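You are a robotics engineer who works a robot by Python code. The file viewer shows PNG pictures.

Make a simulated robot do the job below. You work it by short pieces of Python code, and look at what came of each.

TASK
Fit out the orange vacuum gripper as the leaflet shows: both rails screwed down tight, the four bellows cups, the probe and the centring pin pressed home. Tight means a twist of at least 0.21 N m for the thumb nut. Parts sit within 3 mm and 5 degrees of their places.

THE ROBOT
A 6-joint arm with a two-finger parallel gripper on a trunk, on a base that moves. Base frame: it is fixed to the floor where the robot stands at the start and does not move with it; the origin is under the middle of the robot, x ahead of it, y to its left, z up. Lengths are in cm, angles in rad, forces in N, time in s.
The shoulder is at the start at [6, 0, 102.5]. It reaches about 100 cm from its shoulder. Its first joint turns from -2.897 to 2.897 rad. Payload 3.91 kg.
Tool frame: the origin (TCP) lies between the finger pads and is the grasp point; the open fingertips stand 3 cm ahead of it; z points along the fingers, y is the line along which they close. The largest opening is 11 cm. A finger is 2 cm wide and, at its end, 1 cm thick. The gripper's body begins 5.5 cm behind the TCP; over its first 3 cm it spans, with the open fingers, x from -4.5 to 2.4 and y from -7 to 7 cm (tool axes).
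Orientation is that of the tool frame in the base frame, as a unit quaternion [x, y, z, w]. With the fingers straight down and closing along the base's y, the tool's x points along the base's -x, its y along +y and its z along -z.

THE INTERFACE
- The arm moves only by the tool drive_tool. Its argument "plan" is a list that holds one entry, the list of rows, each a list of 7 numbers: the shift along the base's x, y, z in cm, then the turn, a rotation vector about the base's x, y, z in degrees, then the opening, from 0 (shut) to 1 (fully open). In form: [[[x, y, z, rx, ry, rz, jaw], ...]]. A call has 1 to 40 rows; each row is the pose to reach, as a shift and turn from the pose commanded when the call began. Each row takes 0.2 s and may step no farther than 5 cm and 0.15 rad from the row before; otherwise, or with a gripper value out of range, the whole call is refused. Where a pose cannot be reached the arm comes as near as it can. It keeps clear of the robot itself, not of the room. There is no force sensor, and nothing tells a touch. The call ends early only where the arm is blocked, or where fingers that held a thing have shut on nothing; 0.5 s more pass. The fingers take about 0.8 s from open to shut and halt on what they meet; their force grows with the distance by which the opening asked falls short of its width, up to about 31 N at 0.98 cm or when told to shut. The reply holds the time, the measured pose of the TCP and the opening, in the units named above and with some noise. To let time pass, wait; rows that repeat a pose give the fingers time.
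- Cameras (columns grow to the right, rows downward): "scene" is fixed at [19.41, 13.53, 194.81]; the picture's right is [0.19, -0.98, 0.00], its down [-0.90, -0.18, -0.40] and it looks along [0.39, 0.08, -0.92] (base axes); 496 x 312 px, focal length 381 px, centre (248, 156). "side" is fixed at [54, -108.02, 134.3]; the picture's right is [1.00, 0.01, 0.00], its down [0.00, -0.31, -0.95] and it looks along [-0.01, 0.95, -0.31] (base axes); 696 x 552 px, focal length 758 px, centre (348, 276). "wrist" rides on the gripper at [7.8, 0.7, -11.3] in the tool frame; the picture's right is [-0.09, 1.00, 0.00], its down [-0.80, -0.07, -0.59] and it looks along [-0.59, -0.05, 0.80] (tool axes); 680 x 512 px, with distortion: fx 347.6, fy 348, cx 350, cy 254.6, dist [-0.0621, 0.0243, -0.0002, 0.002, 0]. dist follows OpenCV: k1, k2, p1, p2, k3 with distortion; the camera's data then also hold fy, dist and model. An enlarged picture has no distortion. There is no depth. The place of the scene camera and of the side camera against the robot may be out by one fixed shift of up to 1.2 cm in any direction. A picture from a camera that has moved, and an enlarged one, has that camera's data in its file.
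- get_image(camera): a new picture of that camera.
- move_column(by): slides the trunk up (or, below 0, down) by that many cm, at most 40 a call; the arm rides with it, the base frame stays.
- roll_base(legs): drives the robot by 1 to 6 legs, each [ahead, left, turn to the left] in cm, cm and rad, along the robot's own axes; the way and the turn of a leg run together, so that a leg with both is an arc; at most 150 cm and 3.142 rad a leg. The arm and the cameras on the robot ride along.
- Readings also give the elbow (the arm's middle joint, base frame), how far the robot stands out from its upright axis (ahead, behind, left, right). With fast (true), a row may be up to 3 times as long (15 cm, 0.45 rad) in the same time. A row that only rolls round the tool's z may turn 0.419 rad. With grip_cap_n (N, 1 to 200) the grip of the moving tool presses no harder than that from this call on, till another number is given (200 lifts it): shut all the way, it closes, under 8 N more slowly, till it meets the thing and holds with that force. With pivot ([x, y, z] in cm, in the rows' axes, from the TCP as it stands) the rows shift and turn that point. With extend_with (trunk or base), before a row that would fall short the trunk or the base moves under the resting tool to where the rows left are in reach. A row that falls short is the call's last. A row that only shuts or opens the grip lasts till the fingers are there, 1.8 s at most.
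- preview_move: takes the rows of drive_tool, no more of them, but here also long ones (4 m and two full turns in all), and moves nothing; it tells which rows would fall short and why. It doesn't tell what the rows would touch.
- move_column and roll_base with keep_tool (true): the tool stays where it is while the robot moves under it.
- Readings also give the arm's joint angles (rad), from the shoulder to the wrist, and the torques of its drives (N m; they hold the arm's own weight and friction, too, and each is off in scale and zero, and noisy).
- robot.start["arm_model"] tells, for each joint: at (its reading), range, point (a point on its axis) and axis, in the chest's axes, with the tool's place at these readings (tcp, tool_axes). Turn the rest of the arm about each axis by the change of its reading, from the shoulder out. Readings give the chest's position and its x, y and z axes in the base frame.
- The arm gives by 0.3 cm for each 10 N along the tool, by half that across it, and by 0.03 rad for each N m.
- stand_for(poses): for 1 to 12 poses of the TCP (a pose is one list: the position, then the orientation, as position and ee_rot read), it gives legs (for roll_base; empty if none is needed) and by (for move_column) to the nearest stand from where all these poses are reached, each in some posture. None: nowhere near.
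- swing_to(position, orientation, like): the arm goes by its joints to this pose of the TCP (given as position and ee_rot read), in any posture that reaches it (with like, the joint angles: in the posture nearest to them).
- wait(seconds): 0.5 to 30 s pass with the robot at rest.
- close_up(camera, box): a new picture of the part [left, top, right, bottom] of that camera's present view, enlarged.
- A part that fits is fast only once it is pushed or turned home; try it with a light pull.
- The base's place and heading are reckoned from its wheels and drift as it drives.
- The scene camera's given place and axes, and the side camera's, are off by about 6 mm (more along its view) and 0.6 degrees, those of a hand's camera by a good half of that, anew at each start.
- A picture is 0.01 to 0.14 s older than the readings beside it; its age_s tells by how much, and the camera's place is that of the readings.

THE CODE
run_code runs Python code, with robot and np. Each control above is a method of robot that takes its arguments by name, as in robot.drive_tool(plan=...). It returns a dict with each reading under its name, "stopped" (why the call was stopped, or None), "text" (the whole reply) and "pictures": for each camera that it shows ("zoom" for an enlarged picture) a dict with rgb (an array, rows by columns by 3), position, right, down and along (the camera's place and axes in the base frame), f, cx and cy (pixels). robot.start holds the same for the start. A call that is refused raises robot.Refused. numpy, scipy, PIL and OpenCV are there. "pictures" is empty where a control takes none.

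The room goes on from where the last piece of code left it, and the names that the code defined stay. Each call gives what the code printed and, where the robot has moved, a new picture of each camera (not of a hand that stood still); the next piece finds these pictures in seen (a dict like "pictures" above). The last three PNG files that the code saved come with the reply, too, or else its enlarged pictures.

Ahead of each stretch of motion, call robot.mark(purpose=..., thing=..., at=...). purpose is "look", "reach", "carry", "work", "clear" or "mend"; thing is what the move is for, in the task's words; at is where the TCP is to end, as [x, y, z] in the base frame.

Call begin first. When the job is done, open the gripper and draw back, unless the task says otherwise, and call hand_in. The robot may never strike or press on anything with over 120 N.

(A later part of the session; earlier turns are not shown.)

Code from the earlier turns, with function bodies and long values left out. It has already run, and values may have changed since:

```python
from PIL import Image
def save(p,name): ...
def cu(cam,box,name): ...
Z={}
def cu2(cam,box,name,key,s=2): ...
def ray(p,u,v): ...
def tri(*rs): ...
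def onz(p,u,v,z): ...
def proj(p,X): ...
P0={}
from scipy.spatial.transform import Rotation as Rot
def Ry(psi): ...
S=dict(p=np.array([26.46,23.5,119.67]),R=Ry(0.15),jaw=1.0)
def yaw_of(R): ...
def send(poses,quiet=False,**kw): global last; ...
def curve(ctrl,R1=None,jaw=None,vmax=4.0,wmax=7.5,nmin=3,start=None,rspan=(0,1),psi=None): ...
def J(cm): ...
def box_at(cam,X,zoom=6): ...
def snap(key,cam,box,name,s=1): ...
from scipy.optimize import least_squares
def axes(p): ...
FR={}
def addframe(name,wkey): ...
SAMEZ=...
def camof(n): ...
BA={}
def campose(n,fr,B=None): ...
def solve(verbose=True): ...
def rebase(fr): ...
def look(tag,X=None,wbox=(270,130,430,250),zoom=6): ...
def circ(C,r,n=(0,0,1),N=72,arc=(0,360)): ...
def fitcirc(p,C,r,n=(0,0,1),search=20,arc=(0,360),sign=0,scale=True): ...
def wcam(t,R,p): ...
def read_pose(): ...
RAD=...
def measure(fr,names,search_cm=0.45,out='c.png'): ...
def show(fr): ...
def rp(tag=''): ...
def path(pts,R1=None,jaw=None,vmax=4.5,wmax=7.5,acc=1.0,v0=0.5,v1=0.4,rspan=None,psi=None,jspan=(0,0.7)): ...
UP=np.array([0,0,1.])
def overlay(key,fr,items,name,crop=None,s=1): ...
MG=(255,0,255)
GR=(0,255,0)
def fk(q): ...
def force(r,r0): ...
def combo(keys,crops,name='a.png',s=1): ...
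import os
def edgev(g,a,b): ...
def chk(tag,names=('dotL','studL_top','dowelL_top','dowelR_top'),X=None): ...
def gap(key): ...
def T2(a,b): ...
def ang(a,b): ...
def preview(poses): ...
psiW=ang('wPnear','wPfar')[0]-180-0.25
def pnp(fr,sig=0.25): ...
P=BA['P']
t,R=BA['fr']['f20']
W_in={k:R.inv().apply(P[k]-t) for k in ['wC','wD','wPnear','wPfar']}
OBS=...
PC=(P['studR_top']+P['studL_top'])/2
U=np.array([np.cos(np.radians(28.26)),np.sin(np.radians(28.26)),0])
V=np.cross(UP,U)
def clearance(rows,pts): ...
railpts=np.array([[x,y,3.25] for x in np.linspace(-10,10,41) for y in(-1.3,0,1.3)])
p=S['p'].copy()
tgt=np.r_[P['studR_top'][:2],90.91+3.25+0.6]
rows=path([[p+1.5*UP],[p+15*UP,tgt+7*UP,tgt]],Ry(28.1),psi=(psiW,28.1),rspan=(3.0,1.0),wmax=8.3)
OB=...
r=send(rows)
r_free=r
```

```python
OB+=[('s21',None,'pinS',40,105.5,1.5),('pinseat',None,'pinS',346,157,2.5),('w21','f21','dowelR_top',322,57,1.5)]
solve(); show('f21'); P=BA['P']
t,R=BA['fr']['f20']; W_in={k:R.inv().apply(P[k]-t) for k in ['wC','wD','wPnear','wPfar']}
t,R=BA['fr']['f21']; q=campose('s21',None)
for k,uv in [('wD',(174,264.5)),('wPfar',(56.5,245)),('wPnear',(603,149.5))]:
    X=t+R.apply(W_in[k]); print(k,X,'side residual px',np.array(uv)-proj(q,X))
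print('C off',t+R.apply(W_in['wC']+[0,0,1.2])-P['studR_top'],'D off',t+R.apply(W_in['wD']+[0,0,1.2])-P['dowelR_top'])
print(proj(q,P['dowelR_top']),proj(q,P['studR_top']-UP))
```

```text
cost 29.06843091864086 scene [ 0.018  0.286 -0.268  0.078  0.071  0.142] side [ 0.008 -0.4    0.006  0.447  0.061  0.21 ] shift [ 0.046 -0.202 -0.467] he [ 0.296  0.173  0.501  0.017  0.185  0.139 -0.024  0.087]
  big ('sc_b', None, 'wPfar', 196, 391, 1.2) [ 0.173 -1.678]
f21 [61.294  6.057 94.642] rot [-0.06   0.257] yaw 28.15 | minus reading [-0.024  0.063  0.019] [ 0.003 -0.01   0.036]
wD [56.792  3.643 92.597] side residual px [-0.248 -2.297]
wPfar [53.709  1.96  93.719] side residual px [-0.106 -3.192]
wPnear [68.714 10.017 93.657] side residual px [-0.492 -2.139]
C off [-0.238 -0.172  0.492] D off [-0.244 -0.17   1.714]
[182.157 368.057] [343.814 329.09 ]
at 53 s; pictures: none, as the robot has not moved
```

```python
rebase('f21')
p=S['p']+[0.24,0.165,0]
robot.mark(purpose='carry',thing='white rail',at=(p-3.25*UP).tolist())
r=send([(p-d*UP,S['R'],0) for d in (0.1,0.3,0.6,0.95,1.2)])
F=force(r,r_free); print('F',F)
if F[2]<7 and r['position'][2]-S['p'][2]<0.4:
    r=send([(p-d*UP,S['R'],0) for d in (1.55,1.9,2.3,2.7,3.05,3.3,3.4)])
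    print('F',force(r,r_free))
chk('22',names=('scr1','scr2','scr3','probeS','bPnear'),X=P0['studR_top']+[0,0,0.5])
snap('w22','wrist',[240,80,450,270],'b.png');
```

```text
rebase by [-0.135 -0.151 -0.118]
t 53.9 cmd [61.534  6.222 93.442] err [0.146 0.078 0.138] rot err deg [-0.11  0.44  0.03] open 2.57 stopped None
   q [-0.504, 0.565, 0.0, 1.719, 0.002, 0.86, 0.016] tau [0.01, -18.23, 0.04, -6.95, -0.84, 0.07, -0.04] chest [15.34, -8.81, 102.45]
F [ 0.808  0.322 -2.38 ]
t 55.5 cmd [61.534  6.222 91.242] err [0.076 0.198 0.178] rot err deg [-0.03  0.11  0.03] open 2.57 stopped None
   q [-0.508, 0.607, 0.0, 1.738, 0.0, 0.798, 0.021] tau [-0.17, -15.16, 0.14, -5.31, -0.42, 0.4, -0.06] chest [15.31, -8.86, 102.55]
F [1.961 0.296 3.662]
pnp [('scr1', 0.3), ('scr2', 0.2), ('scr3', 0.2), ('bPnear', 0.1)]
f22 [61.534  6.286 91.371] rot [-0.114  0.091] yaw 28.11 | minus reading [0.011 0.038 0.009] [0.016 0.003 0.016]
at 56 s; pictures: scene, wrist, side, a.png, b.png
```

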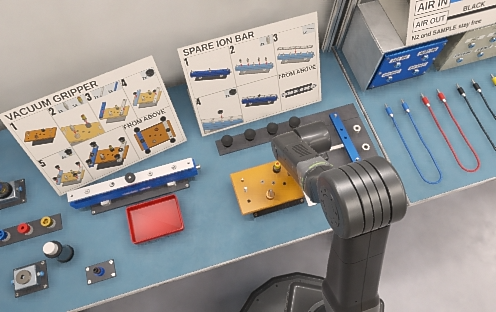

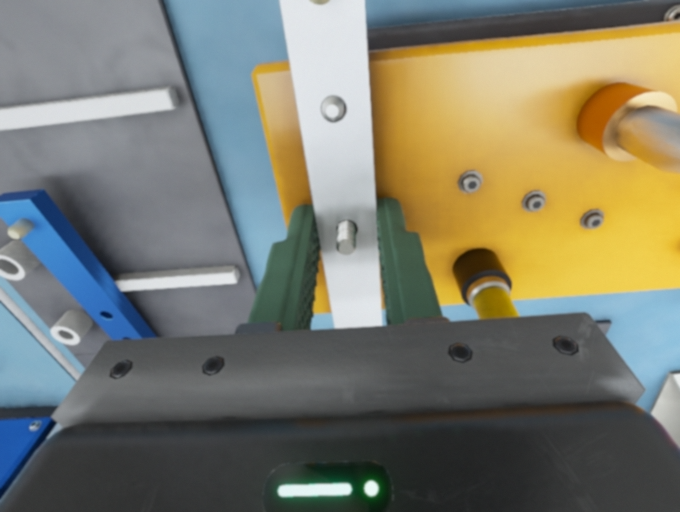

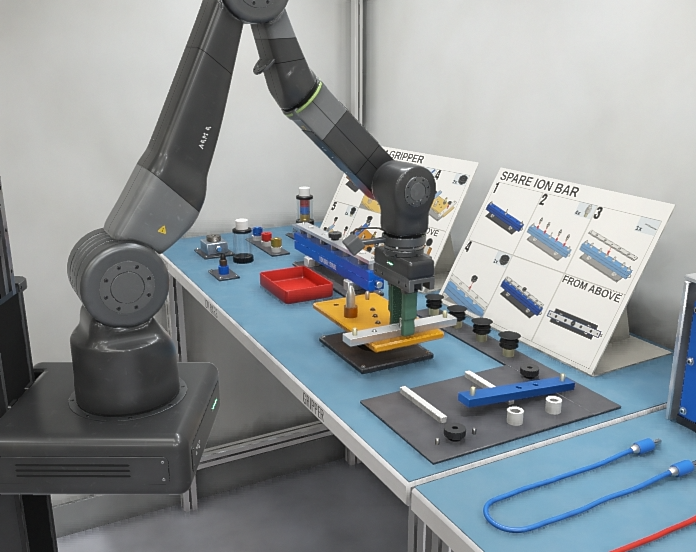

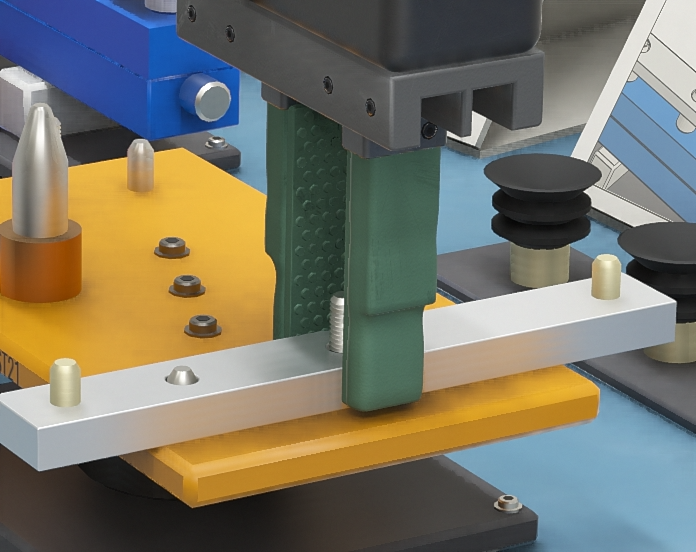

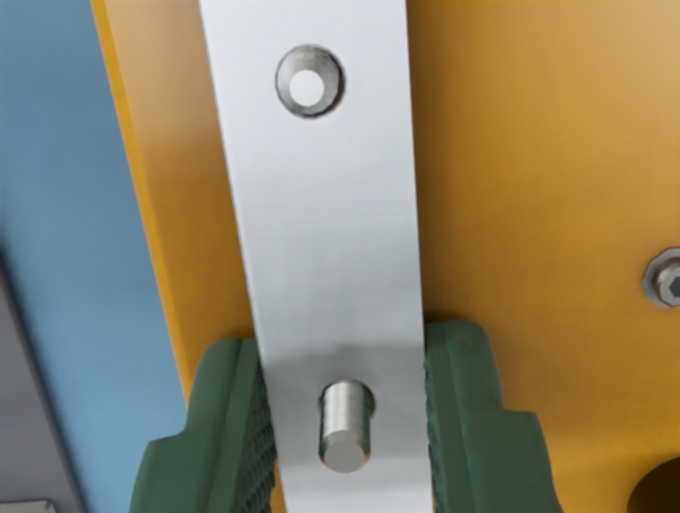

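```python
p=S['p']+0.1*UP
robot.mark(purpose='clear',thing='white rail',at=(p+3*UP).tolist())
r=send([(S['p'],S['R'],J(4.6))],quiet=True)
Rb=Rot.from_rotvec(V*4.9,degrees=True)*Ry(28.2); nb=Rot.from_rotvec(V*5.1,degrees=True).apply(UP)
tgt=P['bC']+nb*2.2
robot.mark(purpose='reach',thing='blue rail',at=tgt.tolist())
r=send(path([[p+2.8*UP],[p+7*UP,tgt+11*nb,tgt+2*nb],[tgt]],Rb,rspan=(3,2.5)))
chk('23',names=('bC','bD','bPnear','nutB','park1'),X=P0['bC']+[0,0,1]) if RAD.setdefault('park1',.2) else None
t,R=BA['fr']['f23']
for k in ['bC','bD','bPnear','bPfar']: print(k,R.inv().apply(P[k]-t))
```

```text
t 59.1 cmd [78.352 -6.251 86.738] err [0.238 0.071 0.112] rot err deg [ 0.06 -0.04 -0.05] open 4.52 stopped None
   q [-0.166, 0.939, 0.0, 1.243, -0.028, 1.038, -0.307] tau [0.86, -25.76, 0.13, -7.39, -0.83, 0.02, -0.12] chest [15.46, -8.78, 102.56]
pnp [('bC', 1.1), ('bD', 0.7), ('nutB', 19.4)]
f23 [78.559 -6.219 86.663] rot [-2.124  4.227] yaw 28.07 | minus reading [ 0.149 -0.014 -0.069] [ 0.02  -0.012 -0.08 ]
bC [0.217 0.064 2.142]
bD [-2.986  0.076  2.163]
bPnear [8.728 0.045 0.969]
bPfar [-8.283  0.103  1.076]
at 59 s; pictures: scene, wrist, side, a.png, b.png
```

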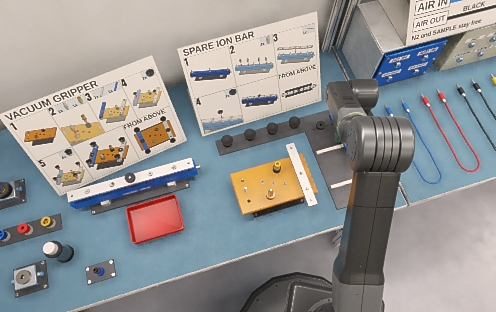

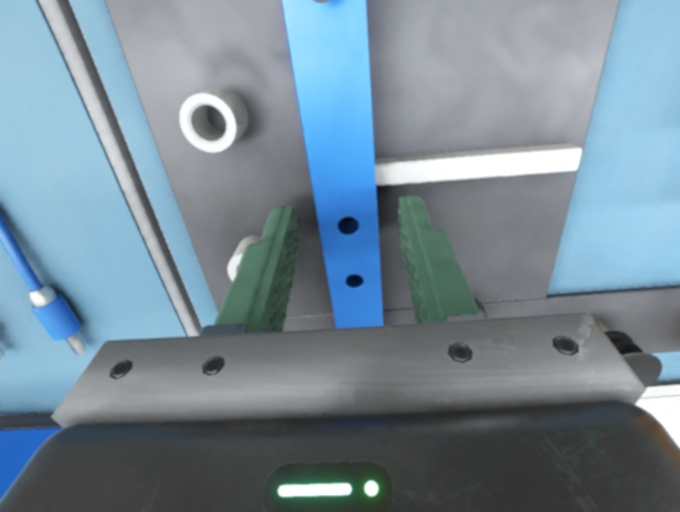

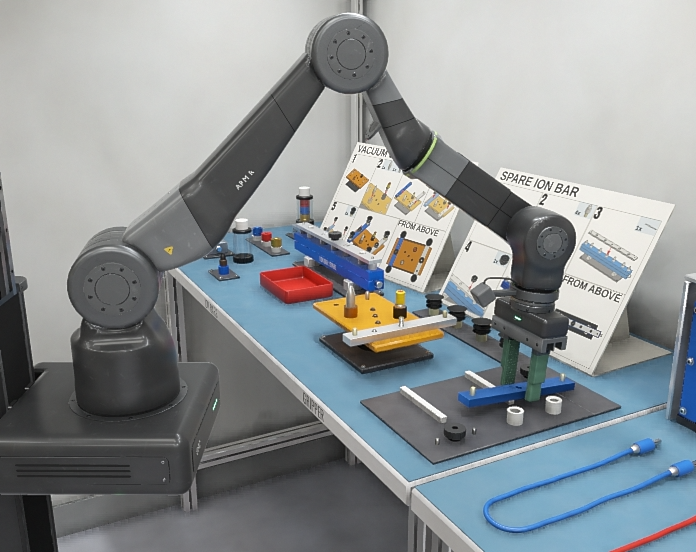

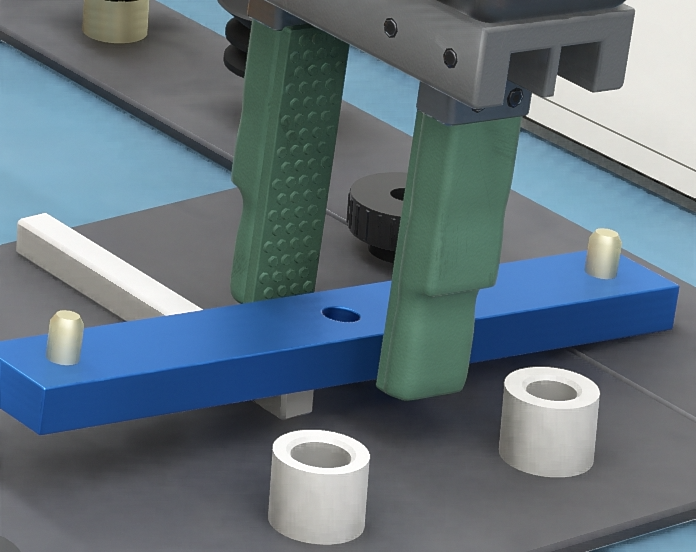

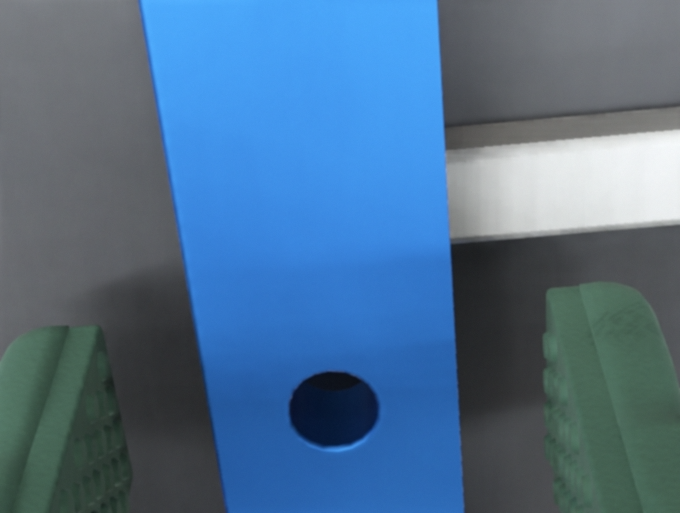

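```python
OB[:]=[o for o in OB if not(o[1]=='f23' and o[2]=='nutB')]
rebase('f23')
p=S['p']+R.apply([0.15,0.065,0.05])
robot.mark(purpose='reach',thing='blue rail',at=p.tolist())
r=send([(p,S['R'],J(3.4)),(p,S['R'],0.0)])
chk('24',names=('bC','bD'),X=P0['bC']+[0,0,1])
t,R=BA['fr']['f24']
B_in={k:R.inv().apply(P[k]-t) for k in ['bC','bD','bPnear','bPfar']}; print(B_in)
assert 2.4<r['opening']<2.7
OBS=[o for o in OBS if o[2]!=86.5]+[(P['studR_top']+U*s,1.4,90.5) for s in np.linspace(-9,9,10)]
tgt=np.r_[P['studL_top'][:2],90.91+3.3+0.6]
rows=path([[p+1.5*UP],[p+19*UP,tgt+10*UP,tgt]],Rot.from_rotvec(V*-0.3,degrees=True)*Ry(28.15),rspan=(1.0,8.0))
cl=clearance(rows,railpts); print(cl)
assert min(cl[:-2])>1.5
robot.mark(purpose='carry',thing='blue rail',at=[float(tgt[0]),float(tgt[1]),91.5])
r=send(rows); r_free=r
measure('f25',['scr1','scr2','scr3','probeS','pinS','studR_top','dowelR_top'],search_cm=0.5)
pnp('f25'); show('f25')
snap('s25','side',box_at('side',P0['studL_top']+[0,0,0.5],6),'a.png')
snap('w25','wrist',[260,170,440,320],'b.png');
```

```text
rebase by [ 0.207  0.033 -0.075]
t 60.6 cmd [78.393 -6.234 86.626] err [-0.033  0.104  0.194] rot err deg [0.15 0.1  0.06] open 2.55 stopped None
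   q [-0.166, 0.937, 0.0, 1.248, -0.03, 1.038, -0.307] tau [0.51, -25.6, 0.2, -7.06, -0.79, 0.03, -0.12] chest [15.46, -8.78, 102.56]
pnp [('bC', 0.1), ('bD', 0.1)]
f24 [78.329 -6.274 86.837] rot [-2.231  4.397] yaw 28.14 | minus reading [ 0.062  0.059 -0.013] [-0.     0.001  0.003]
{'bC': array([-0.033,  0.004,  2.296]), 'bD': array([-3.237,  0.013,  2.306]), 'bPnear': array([ 8.482, -0.004,  1.153]), 'bPfar': array([-8.53 ,  0.033,  1.201])}
[10.9, 10.8, 10.4, 9.8, 9.6, 8.9, 7.7, 7.2, 5.7, 4.4, 3.5, 2.4, 2.5, 2.5, 1.3, 0.7]
t 64.8 cmd [53.383 21.173 94.81 ] err [-0.113  0.217  0.19 ] rot err deg [ 0.05 -0.04 -0.02] open 2.55 stopped None
   q [-0.902, 0.548, 0.0, 1.691, -0.002, 0.897, 0.415] tau [0.58, -17.31, 0.19, -7.04, -0.74, -0.02, -0.11] chest [15.27, -8.77, 102.62]
scr1 px [339.668 259.587] d [-6.833 -2.518] r 0.186 e 0.46
scr2 px [341.55  257.615] d [-7.445 -2.719] r 0.187 e 0.43
scr3 px [337.419 260.936] d [-8.556 -3.334] r 0.188 e 0.46
probeS px [344.84  252.634] d [-4.416 -1.595] r 0.493 e 0.25
pinS px [338.47  258.513] d [-11.915  -6.327] r 0.204 e 0.09
studR_top px [123.928 254.205] d [-9.55  -3.796] r 0.303 e 0.07
dowelR_top out of view
pnp [('scr1', 0.4), ('scr2', 0.4), ('scr3', 0.3), ('probeS', 2.5), ('pinS', 0.6), ('studR_top', 0.6)]
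f25 [53.072 21.33  95.08 ] rot [ 0.213 -0.329] yaw 28.05 | minus reading [ 0.034  0.096 -0.025] [-0.01   0.006 -0.02 ]
at 65 s; pictures: scene, wrist, side, c.png, a.png, b.png
```

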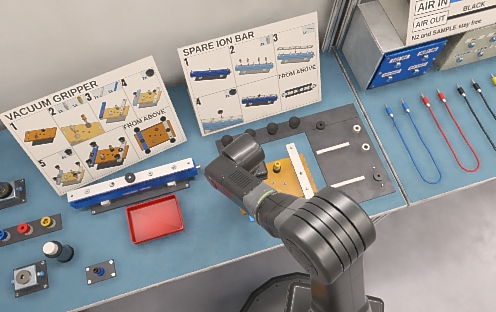

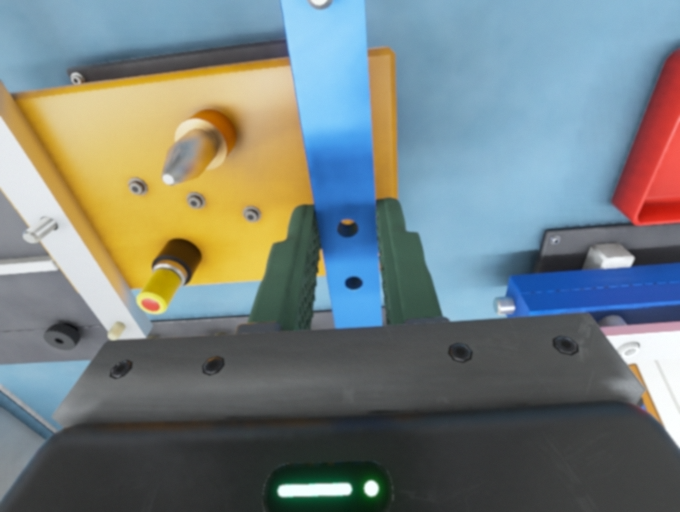

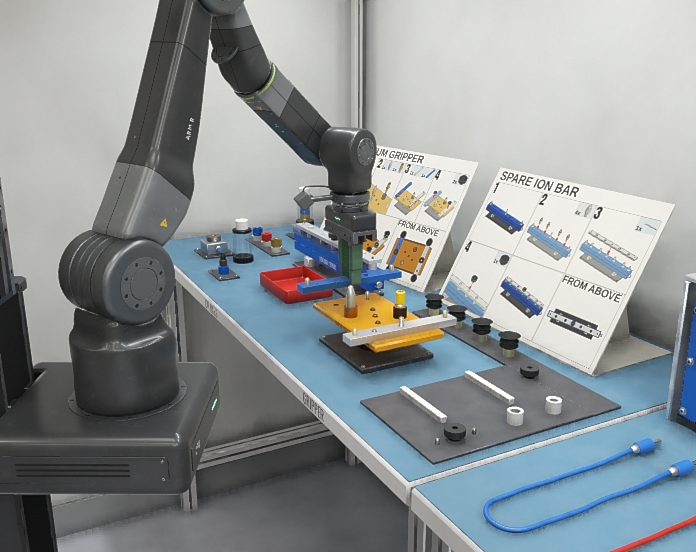

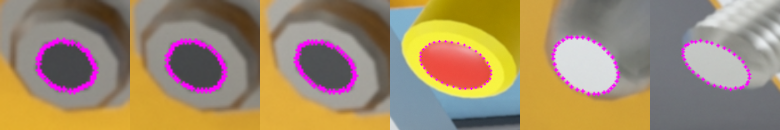

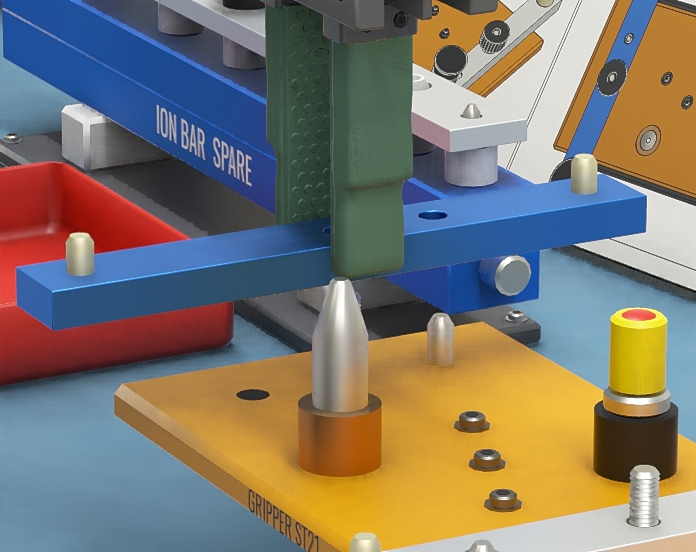

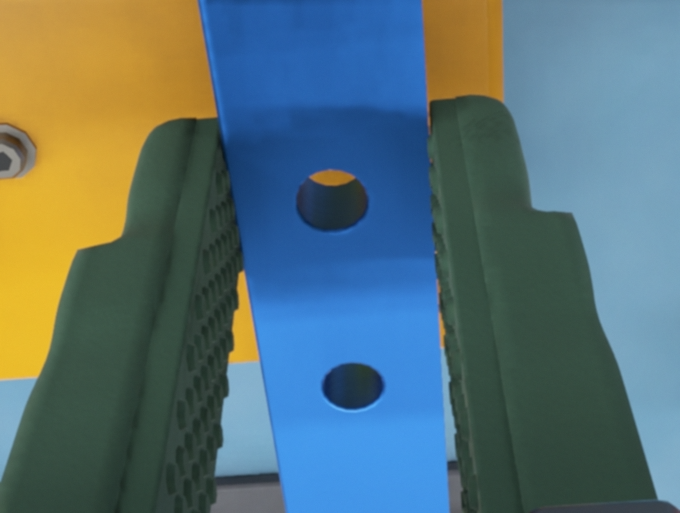

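```python
OB+=[('s25',None,'probeS',638.5,315,1.2),('s25',None,'pinS',340.5,279.5,1.5)]
for f in ['f22','f23','f24']:
    FR.pop(f,None); OB[:]=[o for o in OB if o[1]!=f]
solve(); show('f25'); P=BA['P']
t,R=BA['fr']['f25']; qs=campose('s25',None); qw=campose('w25','f25')
cD=fitcirc(qw,t+R.apply(B_in['bD']),.45,search=10)[0]; cC=fitcirc(qw,t+R.apply(B_in['bC']),.47,search=10)[0]
sD=fitcirc(qs,t+R.apply(B_in['bD']),.45,search=8)[0]; print(cC,cD,sD)
XD,e=tri(ray(qw,*cD),ray(qs,*sD)); print('bD',XD,e,'model',t+R.apply(B_in['bD']))
XC=onz(qw,*cC,XD[2]-0.01); print('bC',XC,'model',t+R.apply(B_in['bC']))
for k,uv in [('bPnear',(80,235.5)),('bPfar',(584.5,156.5))]:
    X=t+R.apply(B_in[k]); print(k,X,'side residual px',np.array(uv)-proj(qs,X))
print('off C',XC-P['studL_top'],'off D',XD-P['dowelL_top'], proj(qs,P['dowelL_top']))
```

```text
cost 29.805763261871142 scene [ 0.004  0.261 -0.288  0.076  0.072  0.165] side [ 0.036 -0.377  0.014  0.447  0.065  0.235] shift [ 0.072 -0.206 -0.486] he [ 0.291  0.169  0.506  0.016  0.19   0.115 -0.026  0.086]
  big ('sc_b', None, 'wPfar', 196, 391, 1.2) [ 0.181 -1.69 ]
f25 [53.063 21.301 95.083] rot [ 0.211 -0.305] yaw 28.10 | minus reading [ 0.025  0.067 -0.022] [-0.012  0.03   0.023]
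[331.752 201.652] [352.913 386.578] [432.863 215.653]
bD [55.939 22.844 92.787] [0.002, 0.002] model [55.924 22.845 92.798]
bC [53.118 21.327 92.777] model [53.103 21.329 92.787]
bPnear [45.589 17.308 93.875] side residual px [ 0.896 -0.386]
bPfar [60.579 25.352 93.937] side residual px [1.181 0.647]
off C [-0.261  0.175  1.892] off D [-0.249  0.17   3.102] [440.538 314.598]
at 65 s; pictures: none, as the robot has not moved
```

```python
rebase('f25')
p=S['p']+[0.25,-0.175,0]
robot.mark(purpose='carry',thing='blue rail',at=(p-3.38*UP).tolist())
r=send([(p-d*UP,S['R'],0) for d in (0.15,0.4,0.7,1.05,1.35)])
F=force(r,r_free); print('F',F)
if F[2]<7 and r['position'][2]-S['p'][2]<0.4:
    r=send([(p-d*UP,S['R'],0) for d in (1.7,2.05,2.45,2.85,3.2,3.4,3.5)])
    print('F',force(r,r_free))
chk('26',names=('scr1','scr2','scr3','pinS'),X=P0['studL_top']+[0,0,0.5])
snap('w26','wrist',[260,170,440,320],'b.png');
```

```text
rebase by [-0.319  0.129  0.273]
t 66.0 cmd [53.313 21.126 93.733] err [ 0.267 -0.006  0.647] rot err deg [ 0.33 -0.21 -0.02] open 2.55 stopped None
   q [-0.888, 0.565, 0.0, 1.693, 0.002, 0.874, 0.398] tau [1.0, -7.85, 0.02, -2.8, 0.09, -0.67, -0.12] chest [15.07, -8.79, 102.55]
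F [-2.932 -1.66  22.649]
pnp [('scr1', 0.5), ('scr2', 0.2), ('scr3', 0.1), ('pinS', 0.6)]
f26 [53.456 20.961 94.334] rot [ 0.485 -0.412] yaw 28.15 | minus reading [-0.09   0.076 -0.098] [-0.002  0.033  0.003]
at 66 s; pictures: scene, wrist, side, a.png, b.png
```

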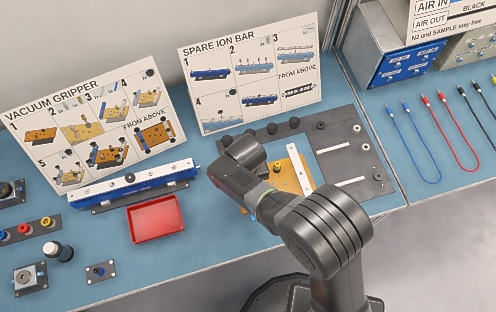

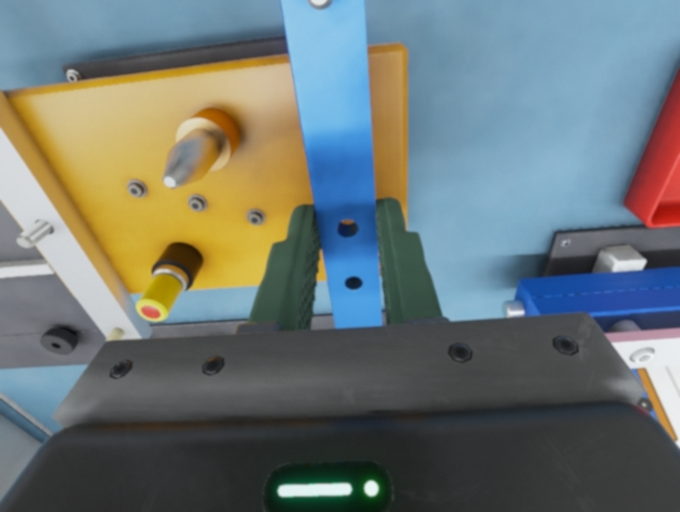

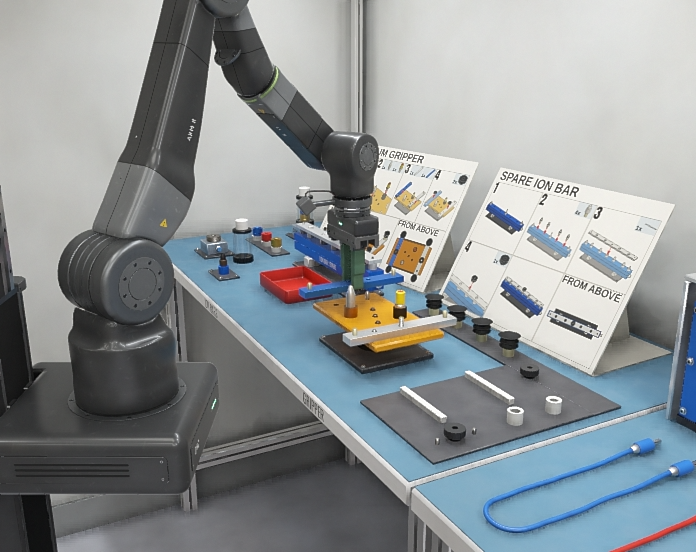

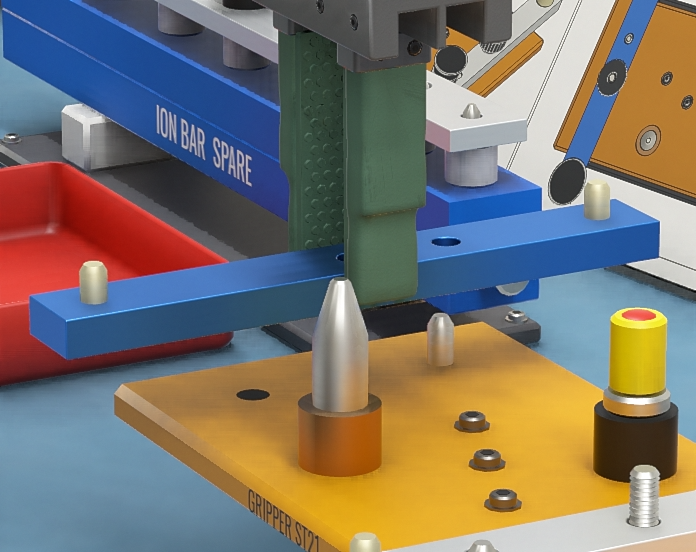

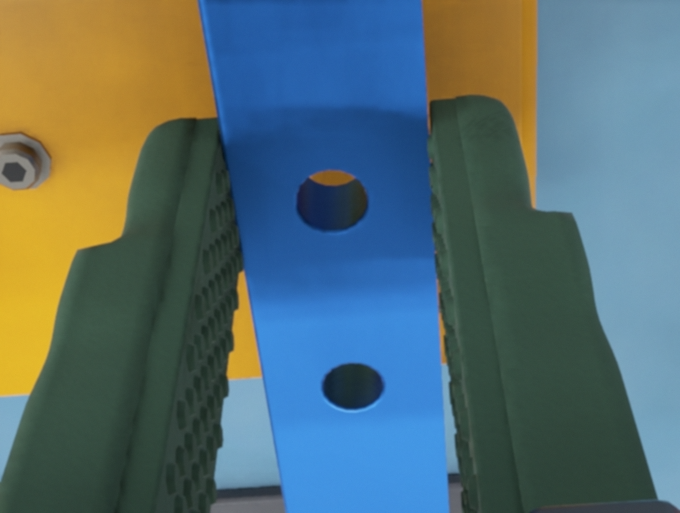

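```python
p0=S['p'].copy(); p=p0+[-0.09,0.10,0]
robot.mark(purpose='mend',thing='blue rail',at=[float(p[0]),float(p[1]),91.7])
r=send([(np.r_[p0[:2],94.2],S['R'],0),(np.r_[p0[:2],94.45],S['R'],0),(np.r_[p[:2],94.5],S['R'],0),(np.r_[p[:2],94.35],S['R'],0),(np.r_[p[:2],94.15],S['R'],0),(np.r_[p[:2],94.0],S['R'],0)])
F=force(r,r_free); print('F',F)
chk('27',names=('scr1','scr2','scr3','pinS'),X=P0['studL_top']+[0,0,0.5])
if F[2]<5 and BA['fr']['f27'][0][2]<94.2:
    robot.mark(purpose='carry',thing='blue rail',at=[float(p[0]),float(p[1]),91.7])
    r=send([(np.r_[p[:2],z],S['R'],0) for z in (93.65,93.3,92.95,92.6,92.2,91.9,91.7,91.6)])
    print('F',force(r,r_free))
    chk('28',names=('scr1','scr2','scr3','pinS'),X=P0['studL_top']+[0,0,0.5])
snap('w28','wrist',[260,170,440,320],'b.png');
```

```text
t 67.4 cmd [53.223 21.226 94.   ] err [0.187 0.064 0.01 ] rot err deg [ 0.03  0.07 -0.13] open 2.55 stopped None
   q [-0.895, 0.569, 0.0, 1.696, -0.002, 0.869, 0.408] tau [-0.01, -17.93, 0.16, -7.02, -0.77, -0.09, -0.04] chest [15.34, -8.81, 102.48]
F [ 0.533 -0.314 -0.937]
pnp [('scr1', 0.1), ('scr2', 0.0), ('scr3', 0.2), ('pinS', 0.1)]
f27 [53.359 21.161 93.958] rot [ 0.19  -0.257] yaw 28.06 | minus reading [-0.075 -0.003  0.026] [ 0.004 -0.001  0.011]
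t 69.0 cmd [53.223 21.226 91.6  ] err [0.217 0.204 0.05 ] rot err deg [-0.09  0.04 -0.13] open 2.55 stopped None
   q [-0.895, 0.616, 0.0, 1.712, -0.003, 0.81, 0.41] tau [0.51, -17.19, 0.23, -7.06, -0.65, -0.5, -0.11] chest [15.29, -8.84, 102.49]
F [-0.745 -1.332  1.776]
pnp [('scr1', 0.1), ('scr2', 0.2), ('scr3', 0.2), ('pinS', 0.2)]
f28 [53.352 21.179 91.624] rot [ 0.066 -0.258] yaw 28.10 | minus reading [-0.1   -0.023 -0.024] [-0.016  0.01  -0.014]
at 69 s; pictures: scene, wrist, side, a.png, b.png
```

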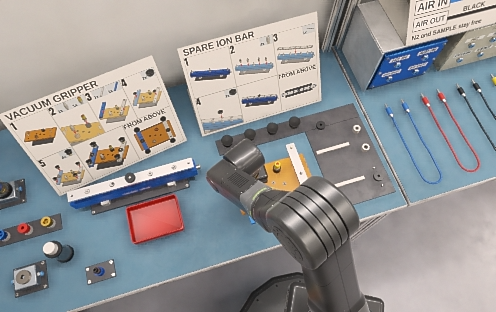

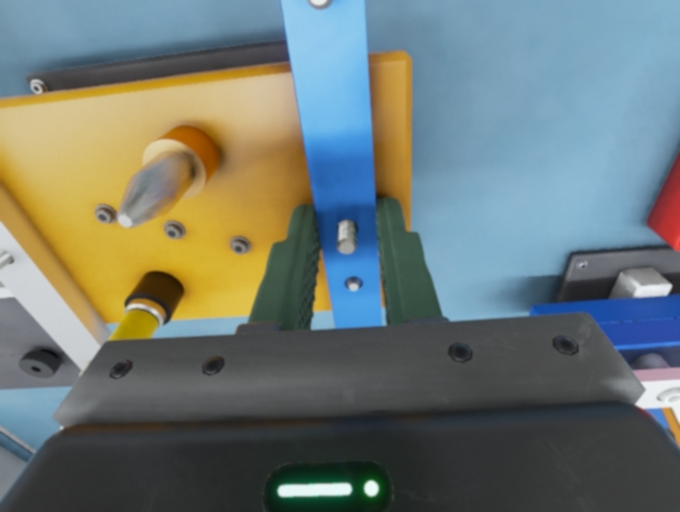

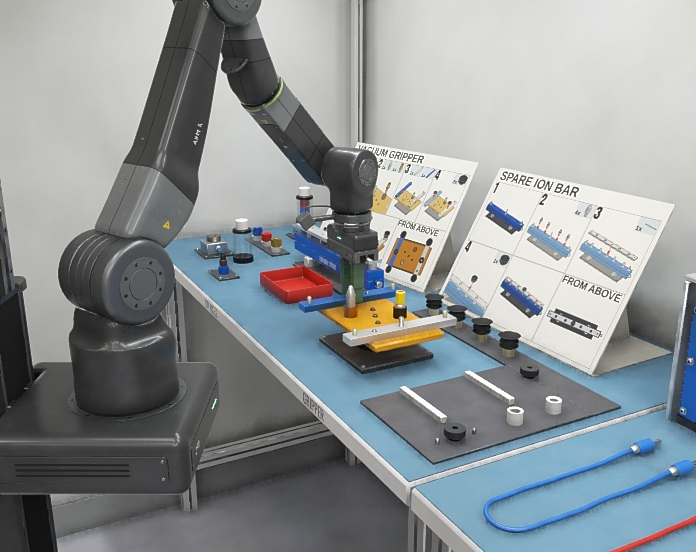

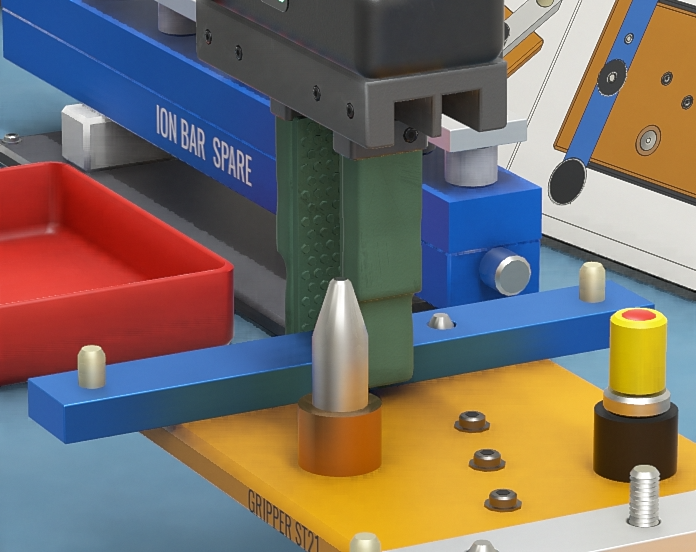

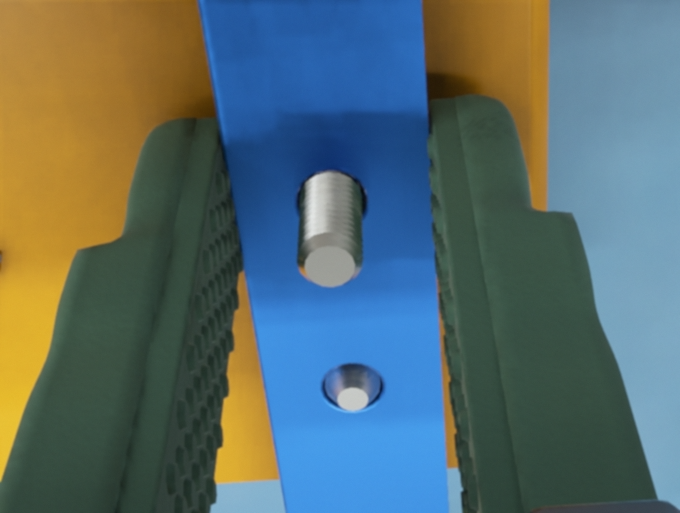

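```python
S['p']=S['p']+[0.167,-0.076,-0.133]   # mean offset between aim and measured place
p=S['p'].copy()
robot.mark(purpose='clear',thing='blue rail',at=(p+3*UP).tolist())
r=send([(p,S['R'],J(4.4))],quiet=True)
print(P['nutA'],P['nutB'])
tgt=np.r_[P['nutA'][:2],86.15]
rows=path([[p+3*UP],[p+12*UP,tgt+15*UP,tgt+2*UP],[tgt]],Ry(162),J(4.8),psi=(28.15,162),rspan=(3,2.5),wmax=8.3,v1=0.25)
fpts=np.array([[x,y,3] for x in(-1,0,1) for y in(-3.4,-2.3,2.3,3.4)])
cl=clearance(rows,fpts); print(len(rows),cl); assert min(cl[3:])>1.5
robot.mark(purpose='reach',thing='thumb nut',at=tgt.tolist())
r=send(rows)
RAD['park2']=RAD['park1']=.19
chk('29',names=('nutA','park1','park2'),X=P0['nutA']+[0,0,1])
t,R=BA['fr']['f29']; print('nut in tool',R.inv().apply(P['nutA']-t))
```

```text
[ 67.374 -17.706  84.067] [81.621  1.86  84.068]
23 [1.2, 1.9, 2.0, 1.9, 2.7, 2.6, 3.0, 4.1, 5.9, 6.0, 6.0, 6.6, 8.2, 10.5, 11.8, 13.2, 14.6, 16.0, 17.3, 18.0, 18.1, 18.1, 18.1]
t 75.7 cmd [ 67.374 -17.706  86.15 ] err [ 0.106  0.326 -0.04 ] rot err deg [ 0.13  0.1  -0.3 ] open 4.64 stopped None
   q [0.049, 0.77, 0.0, 1.644, 0.0, 0.73, -2.869] tau [0.1, -20.49, 0.16, -5.26, -0.61, -0.12, -0.05] chest [15.31, -8.96, 102.47]
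pnp [('nutA', 0.7), ('park1', 0.2), ('park2', 0.4)]
f29 [ 67.455 -17.562  86.154] rot [0.122 0.19 ] yaw 161.74 | minus reading [-0.083 -0.074  0.094] [ 0.002 -0.    -0.006]
nut in tool [-0.024  0.164  2.087]
at 76 s; pictures: scene, wrist, side, a.png, b.png
```

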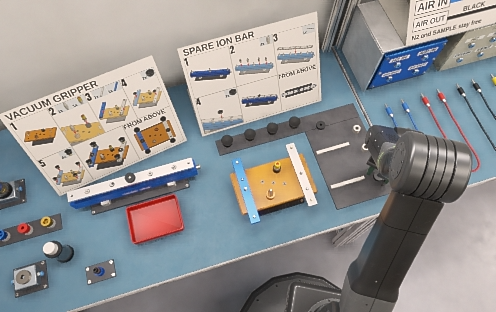

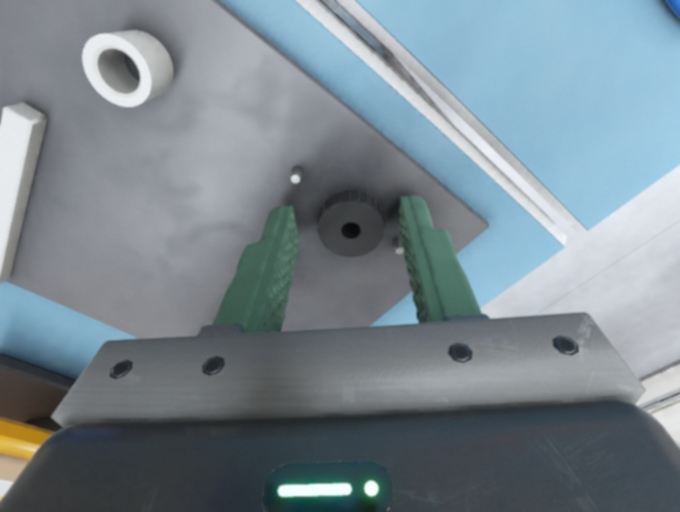

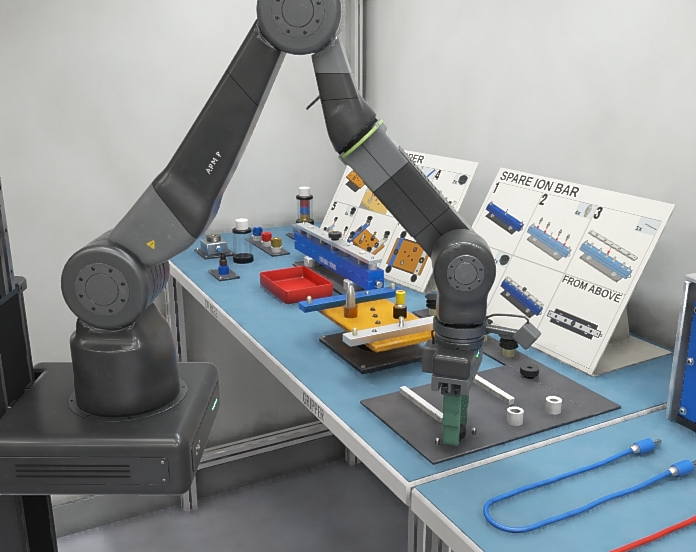

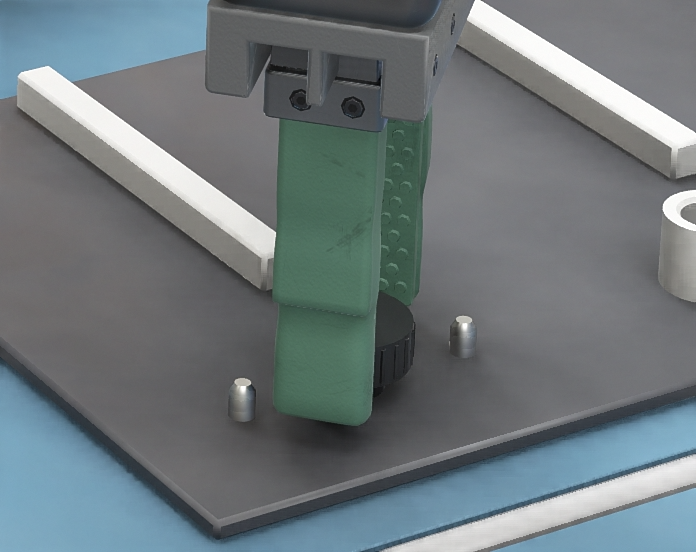

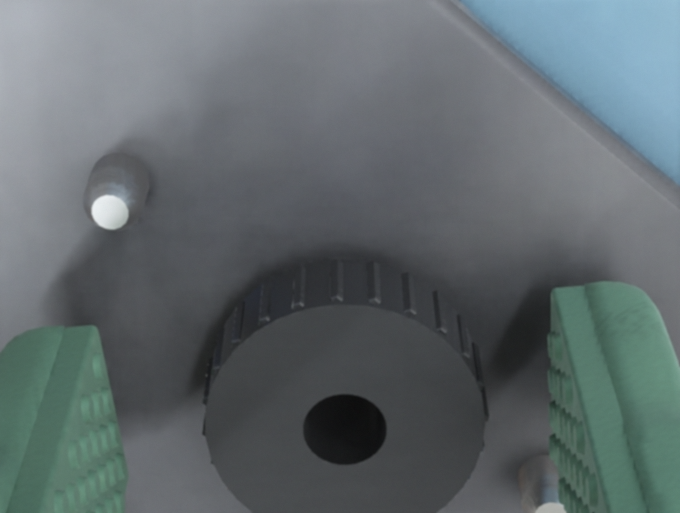

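```python
p=S['p']+R.apply([0,0.08,0.08])
robot.mark(purpose='reach',thing='thumb nut',at=p.tolist())
r=send([(p,S['R'],J(3.8)),(p,S['R'],0.0)])
chk('30',names=('park1','park2'),X=P0['nutA']+[0,0,1])
t,R=BA['fr']['f30']; q=campose('w30','f30'); c=fitcirc(q,P['nutA'],.43,search=15)[0]
N_in=R.inv().apply(onz(q,*c,P['nutA'][2])-t); print('nut in tool',N_in,c)
assert 2.7<r['opening']<3.2
# new landmarks: the rails' spigots in their places
for k,c0,s in [('spRn','studR_top',-8.5),('spRf','studR_top',8.5),('spLn','studL_top',-8.5),('spLf','studL_top',8.5)]:
    X=P[c0]+U*s; X[2]=90.44; P0[k]=X; BA['P'][k]=X.copy(); RAD[k]=.285
tgt=np.r_[P['studR_top'][:2],90.9+3.6+0.45]
rows=path([[p+1.5*UP],[p+13*UP,tgt+6*UP,tgt+0.5*UP],[tgt]],Ry(194),psi=(162,194),rspan=(1.5,3),v1=0.2)
npts=np.array([[x,y,3.6] for x in(-1.5,0,1.5) for y in(-2.5,0,2.5)])
cl=clearance(rows,npts); print(len(rows),cl)
robot.mark(purpose='carry',thing='thumb nut',at=[float(tgt[0]),float(tgt[1]),94.2])
r=send(rows); r_free=r
chk('31',names=('scr1','scr2','scr3','probeS','spRf','dowelR_top','dowelL_top'),X=P0['studR_top']+[0,0,1])
t,R=BA['fr']['f31']; print('nut bottom - stud top',t+R.apply(N_in+[0,0,1.6])-P['studR_top'])
```

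```text
t 76.7 cmd [ 67.349 -17.782  86.07 ] err [ 0.141  0.072 -0.02 ] rot err deg [ 0.21 -0.15 -0.19] open 2.72 stopped None
   q [0.054, 0.768, 0.0, 1.648, 0.003, 0.721, -2.878] tau [0.27, -20.53, 0.33, -5.7, -0.62, 0.03, -0.08] chest [15.32, -8.96, 102.47]
pnp [('park1', 1.9), ('park2', 5.0)]
f30 [ 67.723 -18.107  87.191] rot [ 0.242 -0.237] yaw 161.74 | minus reading [ 0.259 -0.471  1.119] [-0.01   0.015 -0.035]
nut in tool [-0.756 -0.076  3.122] [330.064 437.585]
13 [18.4, 18.3, 17.3, 15.0, 12.1, 9.2, 6.4, 4.7, 3.6, 3.0, 1.9, 0.9, 0.4]
t 80.3 cmd [61.436  6.175 94.95 ] err [0.214 0.085 0.17 ] rot err deg [-0.   -0.   -0.11] open 2.72 stopped None
   q [-0.504, 0.536, 0.0, 1.71, 0.0, 0.895, -2.876] tau [0.72, -16.4, 0.17, -6.94, -0.69, 0.0, -0.12] chest [15.27, -8.76, 102.42]
pnp [('scr1', 0.7), ('scr2', 1.1), ('scr3', 1.4), ('probeS', 0.6), ('spRf', 0.8), ('dowelR_top', 12.4), ('dowelL_top', 0.3)]
f31 [61.589  6.145 95.107] rot [-0.084  0.097] yaw -166.17 | minus reading [0.003 0.011 0.051] [-0.031 -0.009 -0.156]
nut bottom - stud top [-0.607 -0.144 -0.5  ]
at 80 s; pictures: scene, wrist, side, a.png, b.png
```

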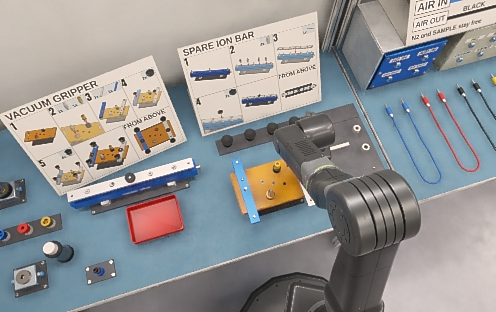

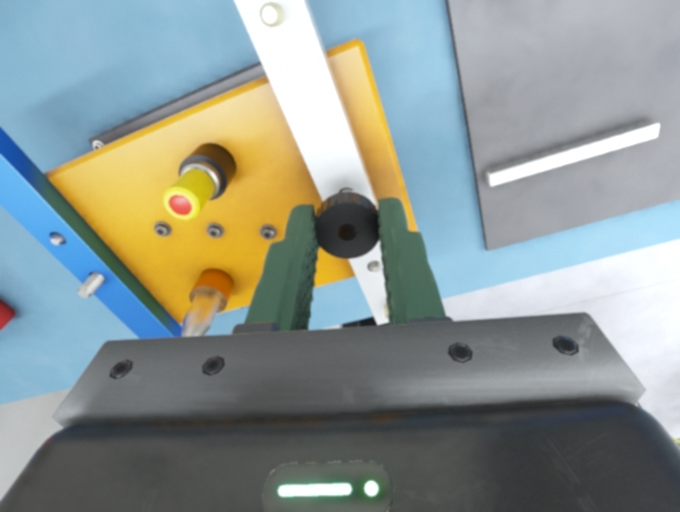

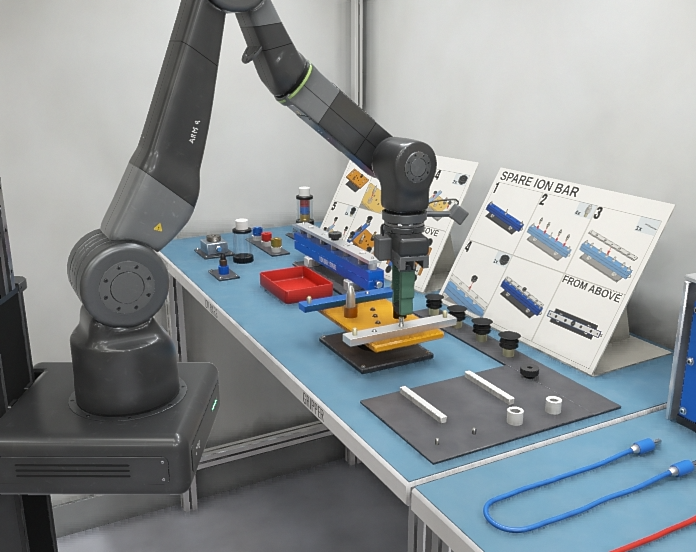

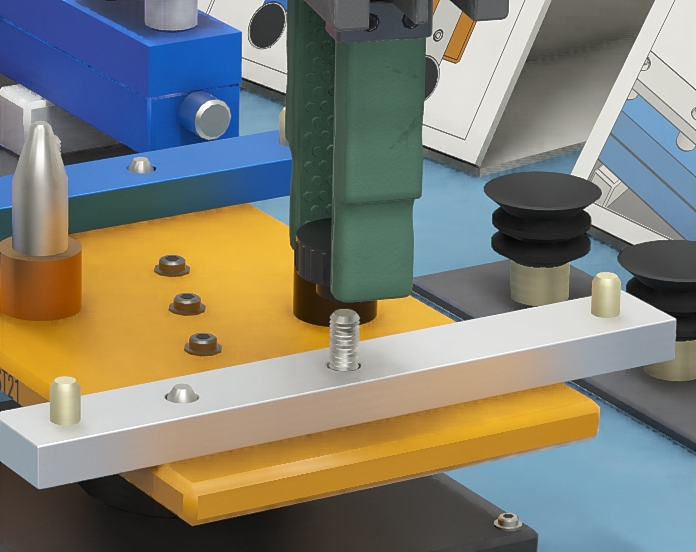

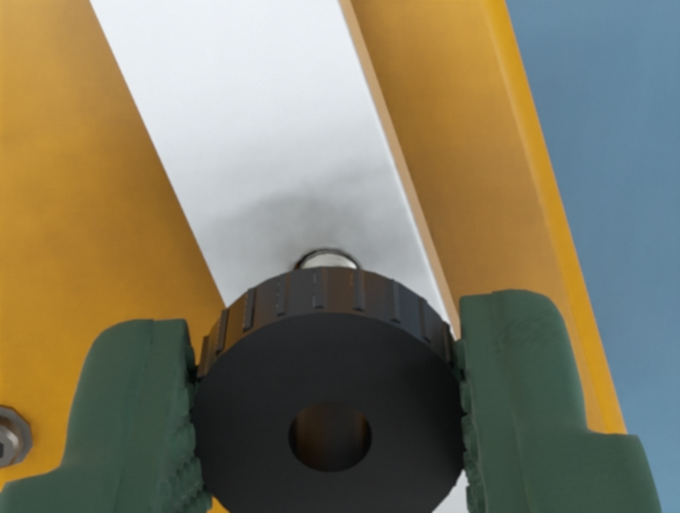

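```python
OB[:]=[o for o in OB if not((o[1]=='f30' and o[2]=='park2') or (o[1]=='f31' and o[2]=='dowelR_top'))]
def pnp(fr,sig=0.12):
    while True:
        ob=[o for o in OB if o[1]==fr and isinstance(o[2],str)]
        def res(x):
            BA['fr'][fr]=(FR[fr][0]+x[:3],Rot.from_rotvec(x[3:],degrees=True)*FR[fr][1])
            return np.concatenate([(proj(campose(n,fr),BA['P'][pt])-[u,v])/s for n,_,pt,u,v,s in ob]+[x[:3]/sig,x[3:]/.05])
        def rob(x):
            e=res(x); a=e[:-6]; return np.r_[np.sign(a)*np.sqrt(2*(np.sqrt(1+a*a)-1)),e[-6:]]
        s=least_squares(rob,np.zeros(6)); e=np.abs(res(s.x)[:-6]).reshape(-1,2).max(1) if ob else np.zeros(0)
        if len(e) and e.max()>4: OB.remove(ob[e.argmax()]); print('drop',ob[e.argmax()][2]); continue
        break
    print('pnp',[(o[2],round(float(x),1)) for o,x in zip(ob,e)])
pnp('f30'); show('f30'); pnp('f31'); show('f31')
def in_tool(key,uv,z):
    q=wcam(np.zeros(3),Rot.identity(),Z[key]); return onz(q,*uv,z)
zN=BA['fr']['f30'][0][2]-P['nutA'][2]
N_in=in_tool('w30',(330.06,437.6),zN); print(N_in)
t,R=BA['fr']['f31']; nbot=t+R.apply(N_in+[0,0,1.6]); print('nut bottom - stud top',nbot-P['studR_top'],'cmd',S['p'])
items=[(t+R.apply(N_in),1.4,GR),(t+R.apply(N_in+[0,0,1.0]),1.4,GR),(nbot,.8,GR),(P['studR_top'],.3,MG),(P['studR_top']-1.56*UP,.4,MG)]
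a=overlay('w31','f31',items,None,(180,230,480,500),2); b=overlay('s31','f31',items,None,(270,190,430,370),3)
Image.fromarray(np.hstack([a,np.clip(255*(b/255)**0.6,0,255).astype(np.uint8)])).save('a.png')
```

```text
pnp [('park1', 0.1)]
f30 [ 67.377 -17.735  86.066] rot [ 0.252 -0.252] yaw 161.78 | minus reading [-0.087 -0.1   -0.006] [-0.001  0.001 -0.   ]
pnp [('scr1', 0.5), ('scr2', 0.6), ('scr3', 0.6), ('probeS', 0.5), ('spRf', 2.8), ('dowelL_top', 0.7)]
f31 [61.588  6.167 95.061] rot [-0.039  0.101] yaw -166.06 | minus reading [0.002 0.033 0.005] [ 0.014 -0.004 -0.05 ]
[-0.042 -0.001  1.999]
nut bottom - stud top [ 0.105 -0.02   0.575] cmd [61.436  6.175 94.95 ]
at 80 s; pictures: a.png
```

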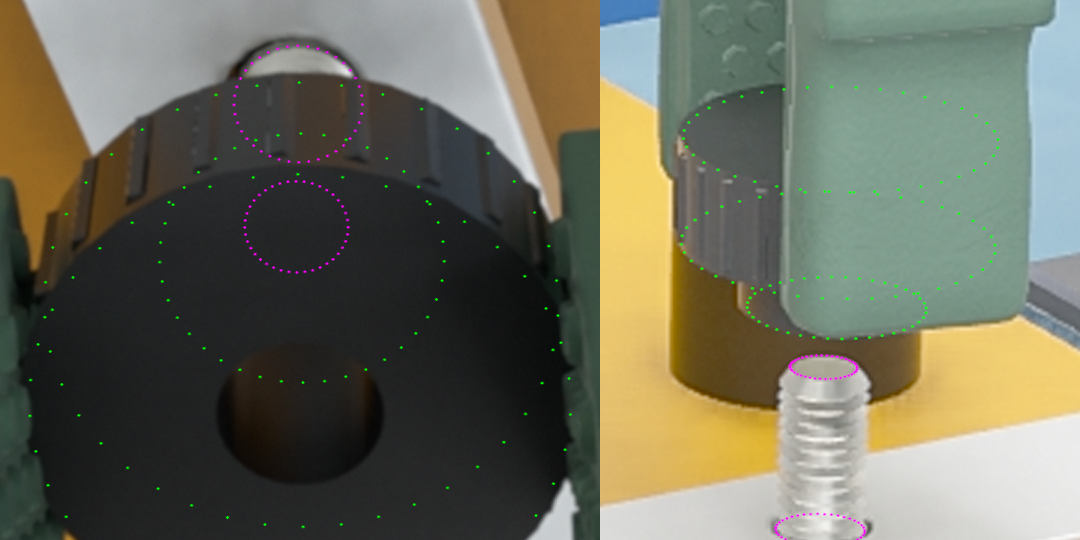

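```python
p=S['p']+[-0.05,0.01,0]
robot.mark(purpose='carry',thing='thumb nut',at=(p-0.9*UP).tolist())
r=send([(p-d*UP,S['R'],0) for d in (0.2,0.4,0.6,0.78,0.92)])
print('F',force(r,r_free))
LR=('scr1','scr2','scr3','probeS','spRf','spRn','dowelL_top','pinS')
chk('32',names=LR,X=P0['studR_top']+[0,0,1])
t,R=BA['fr']['f32']; print('nut bottom - stud top',t+R.apply(N_in+[0,0,1.6])-P['studR_top'])
os.remove('b.png'); combo(['w32','s32'],[(180,230,480,500),(250,170,450,440)])
```

```text
t 81.6 cmd [61.386  6.185 94.03 ] err [0.064 0.105 0.08 ] rot err deg [-0.   -0.   -0.11] open 2.72 stopped None
   q [-0.508, 0.552, 0.0, 1.723, 0.0, 0.867, -2.875] tau [0.86, -16.42, 0.21, -6.32, -0.68, -0.11, -0.13] chest [15.27, -8.76, 102.42]
F [0.026 0.358 0.987]
drop spRn
pnp [('scr1', 0.4), ('scr2', 0.5), ('scr3', 0.6), ('probeS', 0.3), ('spRf', 2.3), ('dowelL_top', 0.4)]
f32 [61.439  6.198 94.125] rot [-0.054  0.013] yaw -166.10 | minus reading [-0.145  0.051 -0.008] [ 0.015  0.004 -0.04 ]
nut bottom - stud top [-0.039  0.011 -0.36 ]
at 82 s; pictures: scene, wrist, side, a.png
```

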